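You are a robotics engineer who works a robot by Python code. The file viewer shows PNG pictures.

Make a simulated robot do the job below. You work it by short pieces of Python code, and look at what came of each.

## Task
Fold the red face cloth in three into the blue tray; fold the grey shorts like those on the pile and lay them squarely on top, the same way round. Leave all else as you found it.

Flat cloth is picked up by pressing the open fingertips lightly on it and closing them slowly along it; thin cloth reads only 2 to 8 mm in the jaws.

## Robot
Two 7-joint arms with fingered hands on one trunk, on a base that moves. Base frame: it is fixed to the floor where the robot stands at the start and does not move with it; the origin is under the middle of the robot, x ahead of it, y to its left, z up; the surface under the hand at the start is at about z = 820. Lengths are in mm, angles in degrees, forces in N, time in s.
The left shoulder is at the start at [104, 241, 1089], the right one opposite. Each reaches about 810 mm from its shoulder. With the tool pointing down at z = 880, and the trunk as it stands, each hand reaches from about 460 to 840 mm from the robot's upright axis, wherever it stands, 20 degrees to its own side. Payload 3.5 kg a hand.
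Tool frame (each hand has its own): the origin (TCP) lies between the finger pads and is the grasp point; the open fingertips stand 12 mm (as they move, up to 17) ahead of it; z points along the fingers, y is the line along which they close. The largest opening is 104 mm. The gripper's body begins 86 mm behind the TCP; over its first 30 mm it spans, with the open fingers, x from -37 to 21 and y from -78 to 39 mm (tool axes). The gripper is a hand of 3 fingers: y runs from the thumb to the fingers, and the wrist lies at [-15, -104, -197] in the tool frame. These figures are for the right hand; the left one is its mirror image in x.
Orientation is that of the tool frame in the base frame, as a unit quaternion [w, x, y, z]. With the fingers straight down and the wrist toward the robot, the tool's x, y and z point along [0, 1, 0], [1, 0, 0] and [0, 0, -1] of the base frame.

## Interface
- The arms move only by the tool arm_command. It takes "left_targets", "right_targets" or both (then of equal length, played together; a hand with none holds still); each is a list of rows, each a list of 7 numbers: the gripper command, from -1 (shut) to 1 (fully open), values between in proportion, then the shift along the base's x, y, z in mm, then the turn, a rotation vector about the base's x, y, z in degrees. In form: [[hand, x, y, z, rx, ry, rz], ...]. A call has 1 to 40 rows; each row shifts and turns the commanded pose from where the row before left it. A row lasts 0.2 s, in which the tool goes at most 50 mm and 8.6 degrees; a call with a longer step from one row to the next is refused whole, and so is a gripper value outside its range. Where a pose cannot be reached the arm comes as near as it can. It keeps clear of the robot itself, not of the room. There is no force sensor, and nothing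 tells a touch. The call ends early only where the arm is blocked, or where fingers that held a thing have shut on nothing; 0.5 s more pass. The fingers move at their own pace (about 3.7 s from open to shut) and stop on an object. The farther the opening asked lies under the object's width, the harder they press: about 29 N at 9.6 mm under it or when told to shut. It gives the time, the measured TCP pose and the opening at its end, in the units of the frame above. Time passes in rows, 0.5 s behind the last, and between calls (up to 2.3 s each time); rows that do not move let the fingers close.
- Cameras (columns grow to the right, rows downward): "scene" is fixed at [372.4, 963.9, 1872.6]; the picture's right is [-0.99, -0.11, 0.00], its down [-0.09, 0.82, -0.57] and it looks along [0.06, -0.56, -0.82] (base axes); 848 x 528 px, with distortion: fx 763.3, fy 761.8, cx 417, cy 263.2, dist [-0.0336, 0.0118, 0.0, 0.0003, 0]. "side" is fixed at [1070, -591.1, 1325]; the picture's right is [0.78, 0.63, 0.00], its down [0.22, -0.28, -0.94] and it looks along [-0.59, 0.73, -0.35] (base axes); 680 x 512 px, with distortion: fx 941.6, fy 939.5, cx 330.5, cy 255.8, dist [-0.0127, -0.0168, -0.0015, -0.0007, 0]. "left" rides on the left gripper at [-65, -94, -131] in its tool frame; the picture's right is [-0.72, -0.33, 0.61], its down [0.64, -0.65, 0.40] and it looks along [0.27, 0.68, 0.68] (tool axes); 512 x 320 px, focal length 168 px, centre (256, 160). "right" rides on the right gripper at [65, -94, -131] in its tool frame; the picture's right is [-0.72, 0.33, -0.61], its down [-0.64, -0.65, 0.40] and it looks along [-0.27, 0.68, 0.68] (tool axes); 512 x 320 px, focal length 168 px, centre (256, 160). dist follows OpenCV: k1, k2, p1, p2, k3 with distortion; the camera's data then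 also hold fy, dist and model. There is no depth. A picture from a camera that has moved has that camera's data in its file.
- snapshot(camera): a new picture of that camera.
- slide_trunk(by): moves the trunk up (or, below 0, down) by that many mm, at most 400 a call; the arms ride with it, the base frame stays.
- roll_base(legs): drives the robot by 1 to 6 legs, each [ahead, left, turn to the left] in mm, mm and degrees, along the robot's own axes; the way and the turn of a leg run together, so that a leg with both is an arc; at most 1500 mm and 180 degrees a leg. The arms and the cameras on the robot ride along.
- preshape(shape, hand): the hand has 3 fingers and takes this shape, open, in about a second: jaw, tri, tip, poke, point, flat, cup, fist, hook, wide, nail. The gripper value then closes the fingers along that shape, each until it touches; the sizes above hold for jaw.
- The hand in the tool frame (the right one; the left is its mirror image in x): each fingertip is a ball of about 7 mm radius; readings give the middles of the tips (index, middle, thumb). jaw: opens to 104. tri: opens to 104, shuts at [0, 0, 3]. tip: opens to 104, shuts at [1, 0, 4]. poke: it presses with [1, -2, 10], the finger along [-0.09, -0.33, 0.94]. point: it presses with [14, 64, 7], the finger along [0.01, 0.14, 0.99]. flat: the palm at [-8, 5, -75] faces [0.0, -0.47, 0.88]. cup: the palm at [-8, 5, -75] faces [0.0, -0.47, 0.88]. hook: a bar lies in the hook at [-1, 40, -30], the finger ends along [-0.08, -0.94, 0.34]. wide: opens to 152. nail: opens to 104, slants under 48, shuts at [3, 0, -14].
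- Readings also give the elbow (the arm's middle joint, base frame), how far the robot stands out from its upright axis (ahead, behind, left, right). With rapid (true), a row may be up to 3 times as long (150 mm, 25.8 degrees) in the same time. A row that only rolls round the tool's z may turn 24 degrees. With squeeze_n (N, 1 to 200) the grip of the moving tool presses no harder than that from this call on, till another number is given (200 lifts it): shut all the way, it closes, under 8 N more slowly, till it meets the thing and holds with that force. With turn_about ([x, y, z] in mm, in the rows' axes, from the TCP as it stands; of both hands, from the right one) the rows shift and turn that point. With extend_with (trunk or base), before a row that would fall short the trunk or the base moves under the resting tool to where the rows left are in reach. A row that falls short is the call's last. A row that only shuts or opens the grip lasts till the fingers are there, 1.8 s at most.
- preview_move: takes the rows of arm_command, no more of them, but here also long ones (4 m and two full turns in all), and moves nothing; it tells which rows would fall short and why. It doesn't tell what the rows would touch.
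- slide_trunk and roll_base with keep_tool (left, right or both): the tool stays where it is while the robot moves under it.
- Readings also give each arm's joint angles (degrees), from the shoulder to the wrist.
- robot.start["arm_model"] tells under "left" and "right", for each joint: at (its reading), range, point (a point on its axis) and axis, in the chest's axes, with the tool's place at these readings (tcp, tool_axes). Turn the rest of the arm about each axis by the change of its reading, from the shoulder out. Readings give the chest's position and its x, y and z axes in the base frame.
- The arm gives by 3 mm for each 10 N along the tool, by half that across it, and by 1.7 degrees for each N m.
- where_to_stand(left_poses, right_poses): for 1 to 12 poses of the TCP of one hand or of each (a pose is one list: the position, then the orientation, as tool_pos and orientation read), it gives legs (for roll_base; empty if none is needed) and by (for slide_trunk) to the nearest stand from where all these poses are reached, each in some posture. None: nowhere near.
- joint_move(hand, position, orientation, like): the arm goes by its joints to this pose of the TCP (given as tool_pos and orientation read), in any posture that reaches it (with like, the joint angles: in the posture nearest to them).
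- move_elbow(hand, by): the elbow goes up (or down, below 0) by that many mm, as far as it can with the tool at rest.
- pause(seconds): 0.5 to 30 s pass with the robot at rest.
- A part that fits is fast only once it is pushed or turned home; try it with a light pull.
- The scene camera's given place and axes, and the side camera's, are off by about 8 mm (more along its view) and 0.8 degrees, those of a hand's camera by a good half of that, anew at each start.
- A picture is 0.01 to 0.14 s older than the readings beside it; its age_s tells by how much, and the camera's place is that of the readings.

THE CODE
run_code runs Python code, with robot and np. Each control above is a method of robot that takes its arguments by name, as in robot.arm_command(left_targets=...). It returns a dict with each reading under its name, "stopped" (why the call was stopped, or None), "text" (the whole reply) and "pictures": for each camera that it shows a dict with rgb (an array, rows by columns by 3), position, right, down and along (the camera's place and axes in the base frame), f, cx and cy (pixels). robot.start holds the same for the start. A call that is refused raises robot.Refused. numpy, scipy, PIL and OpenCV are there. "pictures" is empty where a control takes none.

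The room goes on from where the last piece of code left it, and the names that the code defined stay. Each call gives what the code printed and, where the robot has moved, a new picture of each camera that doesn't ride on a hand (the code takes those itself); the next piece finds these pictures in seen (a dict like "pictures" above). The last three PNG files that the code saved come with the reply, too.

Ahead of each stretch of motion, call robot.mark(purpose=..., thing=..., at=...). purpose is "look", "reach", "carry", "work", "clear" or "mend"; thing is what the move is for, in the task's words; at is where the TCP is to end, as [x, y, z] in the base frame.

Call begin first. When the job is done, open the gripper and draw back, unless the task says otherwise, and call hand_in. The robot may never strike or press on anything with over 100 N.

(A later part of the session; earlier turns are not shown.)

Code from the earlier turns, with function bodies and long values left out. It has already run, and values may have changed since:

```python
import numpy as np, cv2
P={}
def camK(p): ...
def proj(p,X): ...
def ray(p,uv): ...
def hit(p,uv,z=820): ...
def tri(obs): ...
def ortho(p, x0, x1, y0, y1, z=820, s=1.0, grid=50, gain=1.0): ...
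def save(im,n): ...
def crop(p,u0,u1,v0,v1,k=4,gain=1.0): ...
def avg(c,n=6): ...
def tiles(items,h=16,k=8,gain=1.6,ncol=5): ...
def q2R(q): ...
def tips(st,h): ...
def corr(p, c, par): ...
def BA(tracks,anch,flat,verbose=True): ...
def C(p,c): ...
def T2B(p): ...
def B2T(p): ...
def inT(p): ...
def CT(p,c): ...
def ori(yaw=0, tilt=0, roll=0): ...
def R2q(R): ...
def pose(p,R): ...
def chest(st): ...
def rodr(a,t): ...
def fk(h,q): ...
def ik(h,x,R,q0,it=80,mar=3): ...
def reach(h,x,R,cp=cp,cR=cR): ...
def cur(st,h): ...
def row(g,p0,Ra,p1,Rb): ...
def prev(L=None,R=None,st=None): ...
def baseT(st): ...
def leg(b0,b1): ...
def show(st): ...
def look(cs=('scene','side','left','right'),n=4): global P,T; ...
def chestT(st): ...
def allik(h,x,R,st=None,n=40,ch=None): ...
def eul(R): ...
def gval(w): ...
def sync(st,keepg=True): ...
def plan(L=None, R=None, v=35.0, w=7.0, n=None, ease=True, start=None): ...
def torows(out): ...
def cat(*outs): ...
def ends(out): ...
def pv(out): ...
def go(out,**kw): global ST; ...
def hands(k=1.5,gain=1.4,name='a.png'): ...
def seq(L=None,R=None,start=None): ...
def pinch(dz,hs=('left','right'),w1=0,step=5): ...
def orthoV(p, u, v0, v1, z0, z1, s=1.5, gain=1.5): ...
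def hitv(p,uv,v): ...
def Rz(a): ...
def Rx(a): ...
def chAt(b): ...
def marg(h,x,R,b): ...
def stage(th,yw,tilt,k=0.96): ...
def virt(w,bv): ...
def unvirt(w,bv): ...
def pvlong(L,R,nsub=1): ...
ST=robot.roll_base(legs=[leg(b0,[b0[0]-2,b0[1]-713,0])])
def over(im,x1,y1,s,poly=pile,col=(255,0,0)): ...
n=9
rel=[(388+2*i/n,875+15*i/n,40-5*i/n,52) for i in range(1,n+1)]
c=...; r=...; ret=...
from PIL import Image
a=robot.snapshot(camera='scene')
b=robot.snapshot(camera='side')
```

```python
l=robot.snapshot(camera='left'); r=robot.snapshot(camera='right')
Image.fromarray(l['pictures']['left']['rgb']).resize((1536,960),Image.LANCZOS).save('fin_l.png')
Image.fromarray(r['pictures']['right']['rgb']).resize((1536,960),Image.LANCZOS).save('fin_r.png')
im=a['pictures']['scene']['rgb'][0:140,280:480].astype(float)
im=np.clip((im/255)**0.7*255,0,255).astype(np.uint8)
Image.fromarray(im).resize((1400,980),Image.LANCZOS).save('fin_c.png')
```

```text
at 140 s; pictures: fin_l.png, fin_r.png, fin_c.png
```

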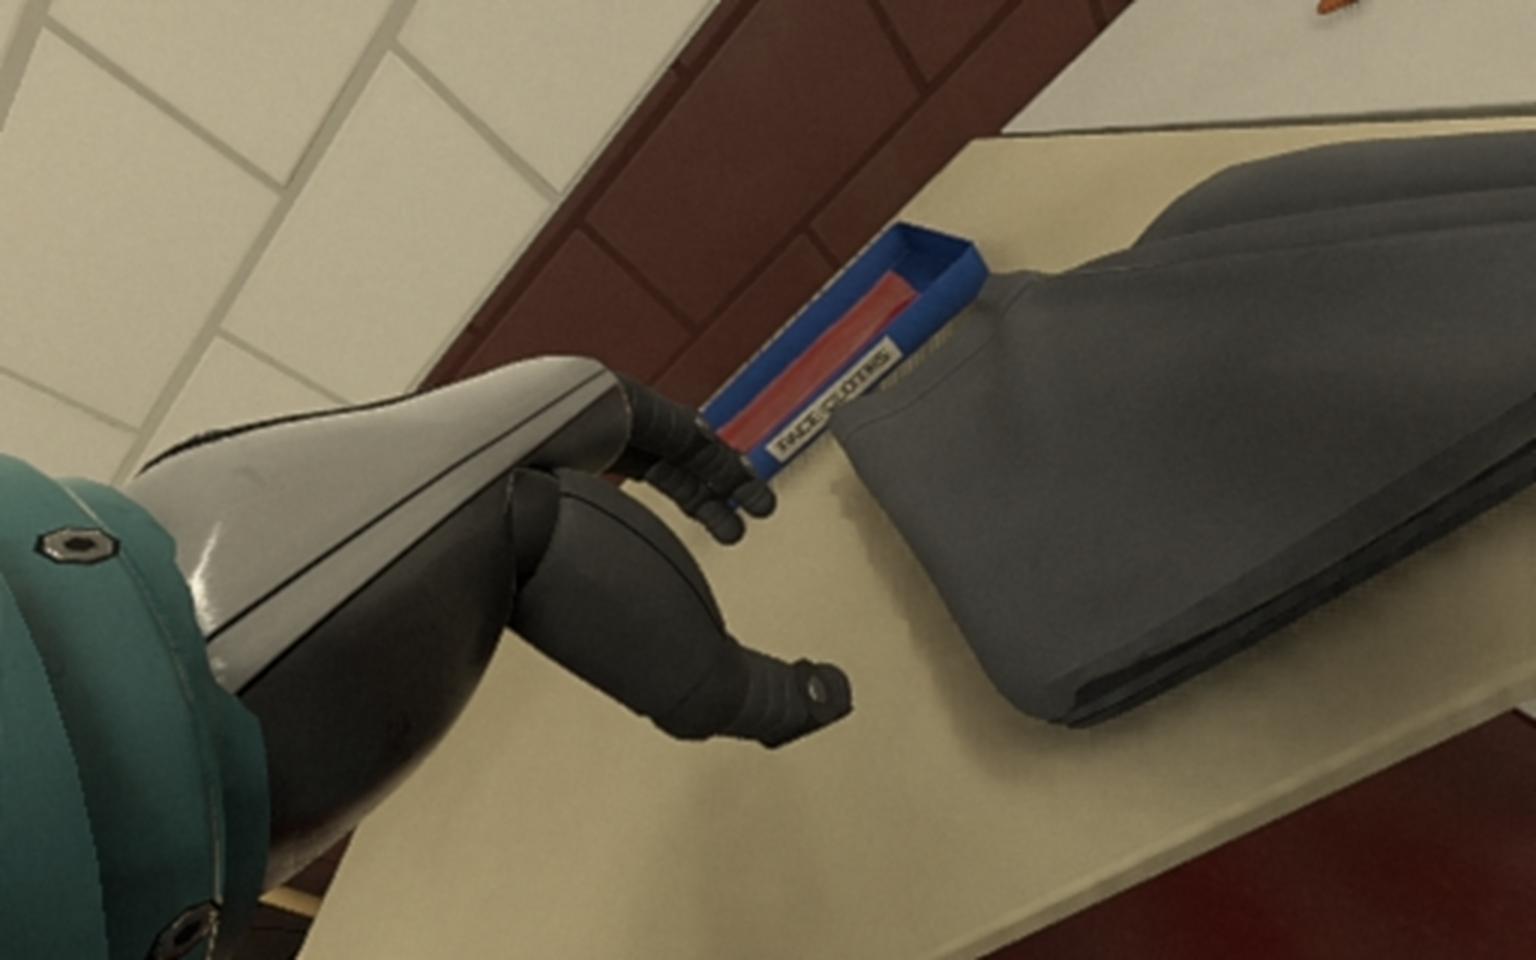

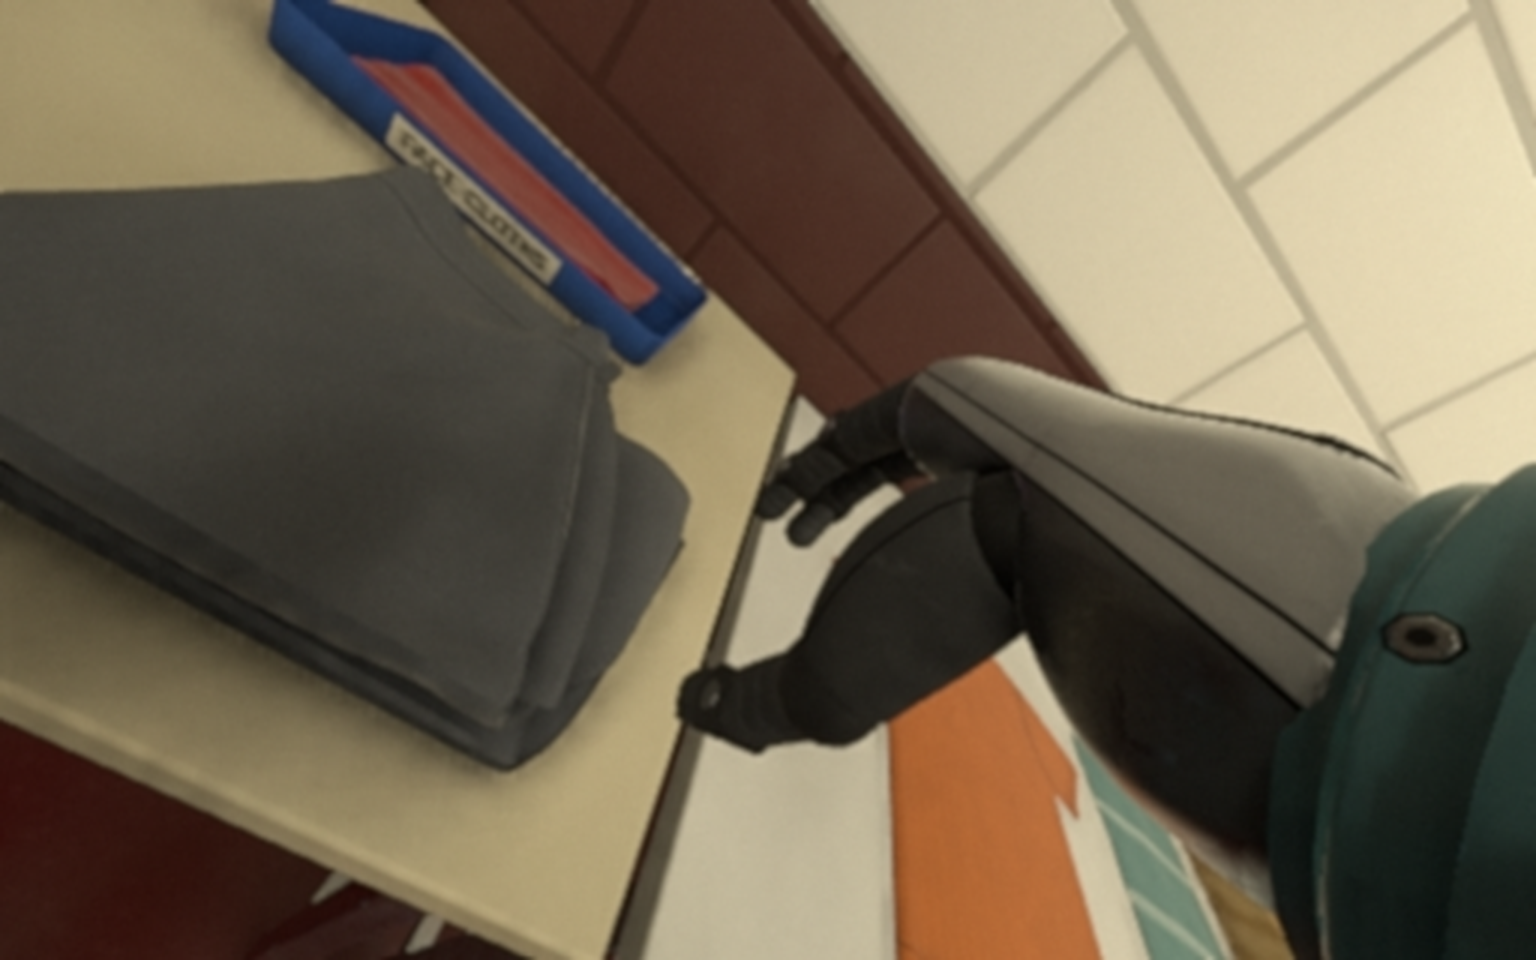

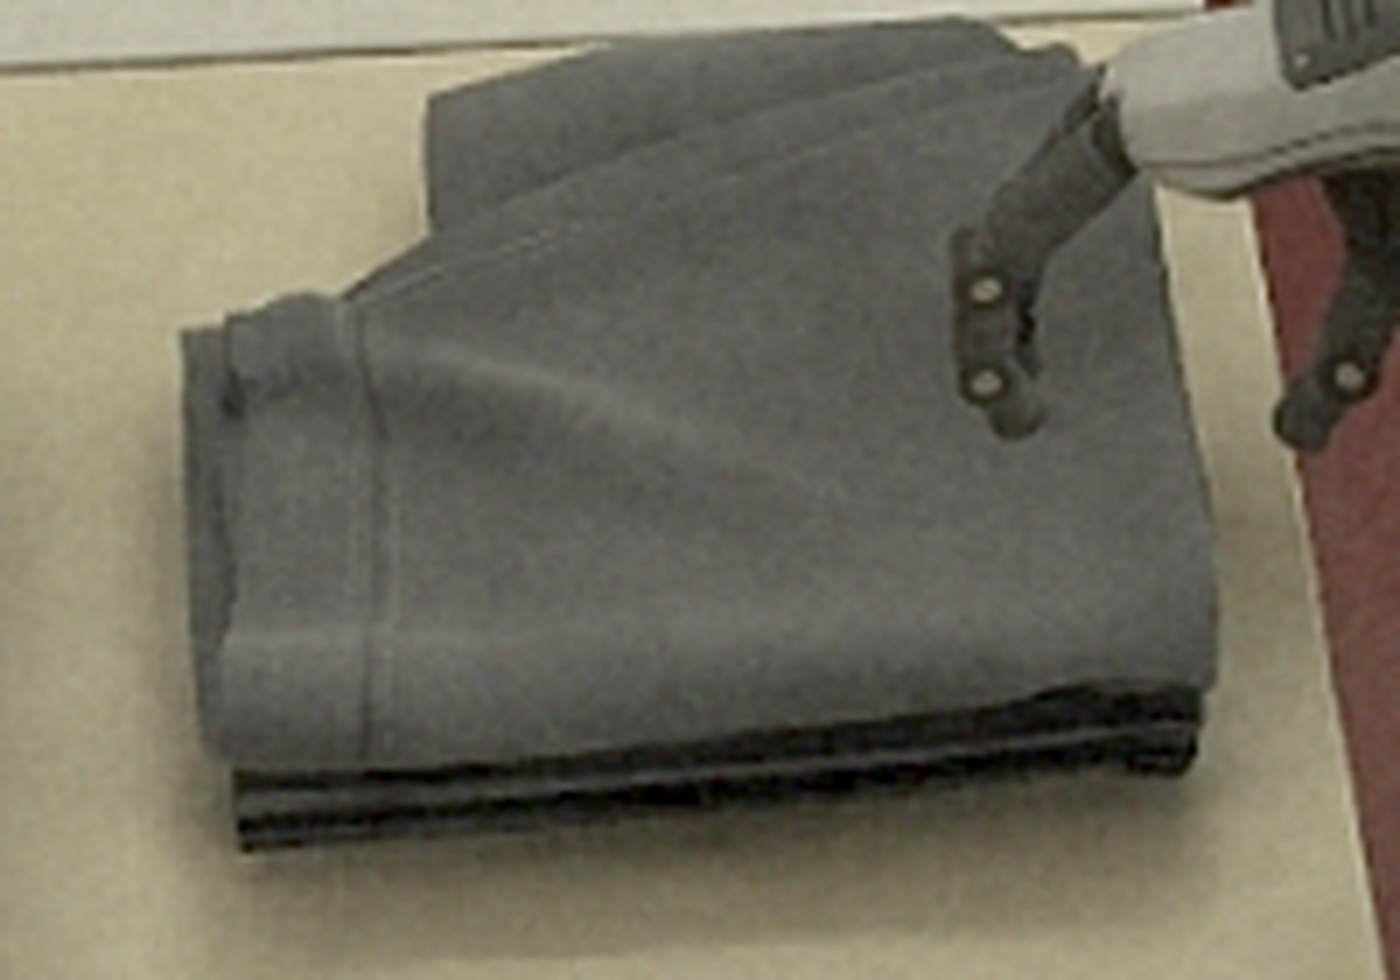

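```python
p=np.array(T2B([279,-188,991]))
robot.mark(purpose='clear',thing='grey shorts on the pile',at=[float(x) for x in p])
ST=robot.roll_base(legs=[[-120,0,0]])
show(ST)
```

```text
t 141.1 stopped None base [-2.237e+02 -3.412e+02 -1.000e-01] chest [-75.6, -362.0, 1096.4] pitch 13.4
  left [ 280.3 -187.9  991.2] yaw/tilt/roll [ 0.1 13.8 -0.2] w 58.8 q [97.2, 45.5, -67.4, 136.3, 48.2, -100.7, 78.7] elb [ 110.   95. 1078.] 
     tips [[-5.7, 36.3, 4.1], [10.7, 37.5, 3.8], [0.2, -38.4, 2.9]] tipz [995.9 996.4 979.2]
  right [ 280.2 -496.8  990.9] yaw/tilt/roll [ 0.  14.1  0.1] w 59.4 q [108.8, 48.0, -80.2, 136.6, 51.3, -94.0, 84.6] elb [ 102. -787. 1117.] 
     tips [[5.4, 37.2, 3.2], [-10.9, 37.6, 3.4], [-0.7, -37.9, 2.7]] tipz [996.9 996.8 979. ]
at 141 s; pictures: scene, side
```

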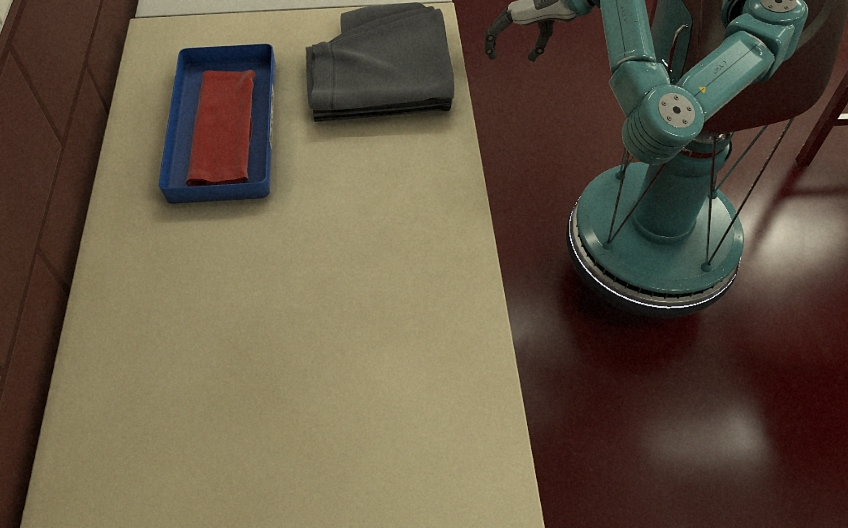

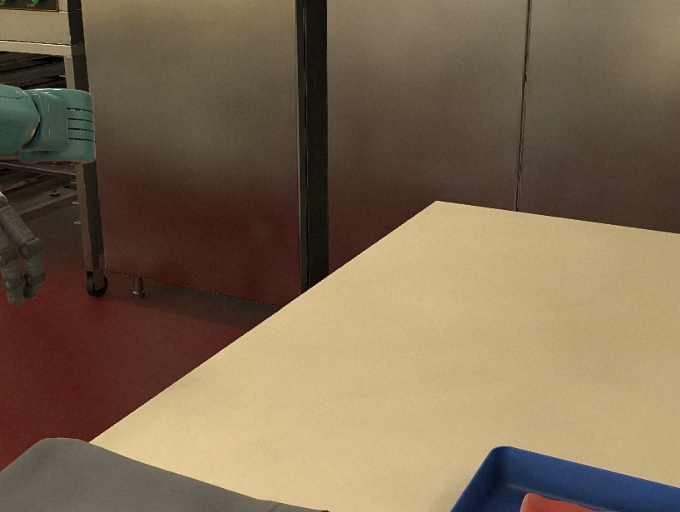

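Request:
hand_in()

```text
Handed in.
```

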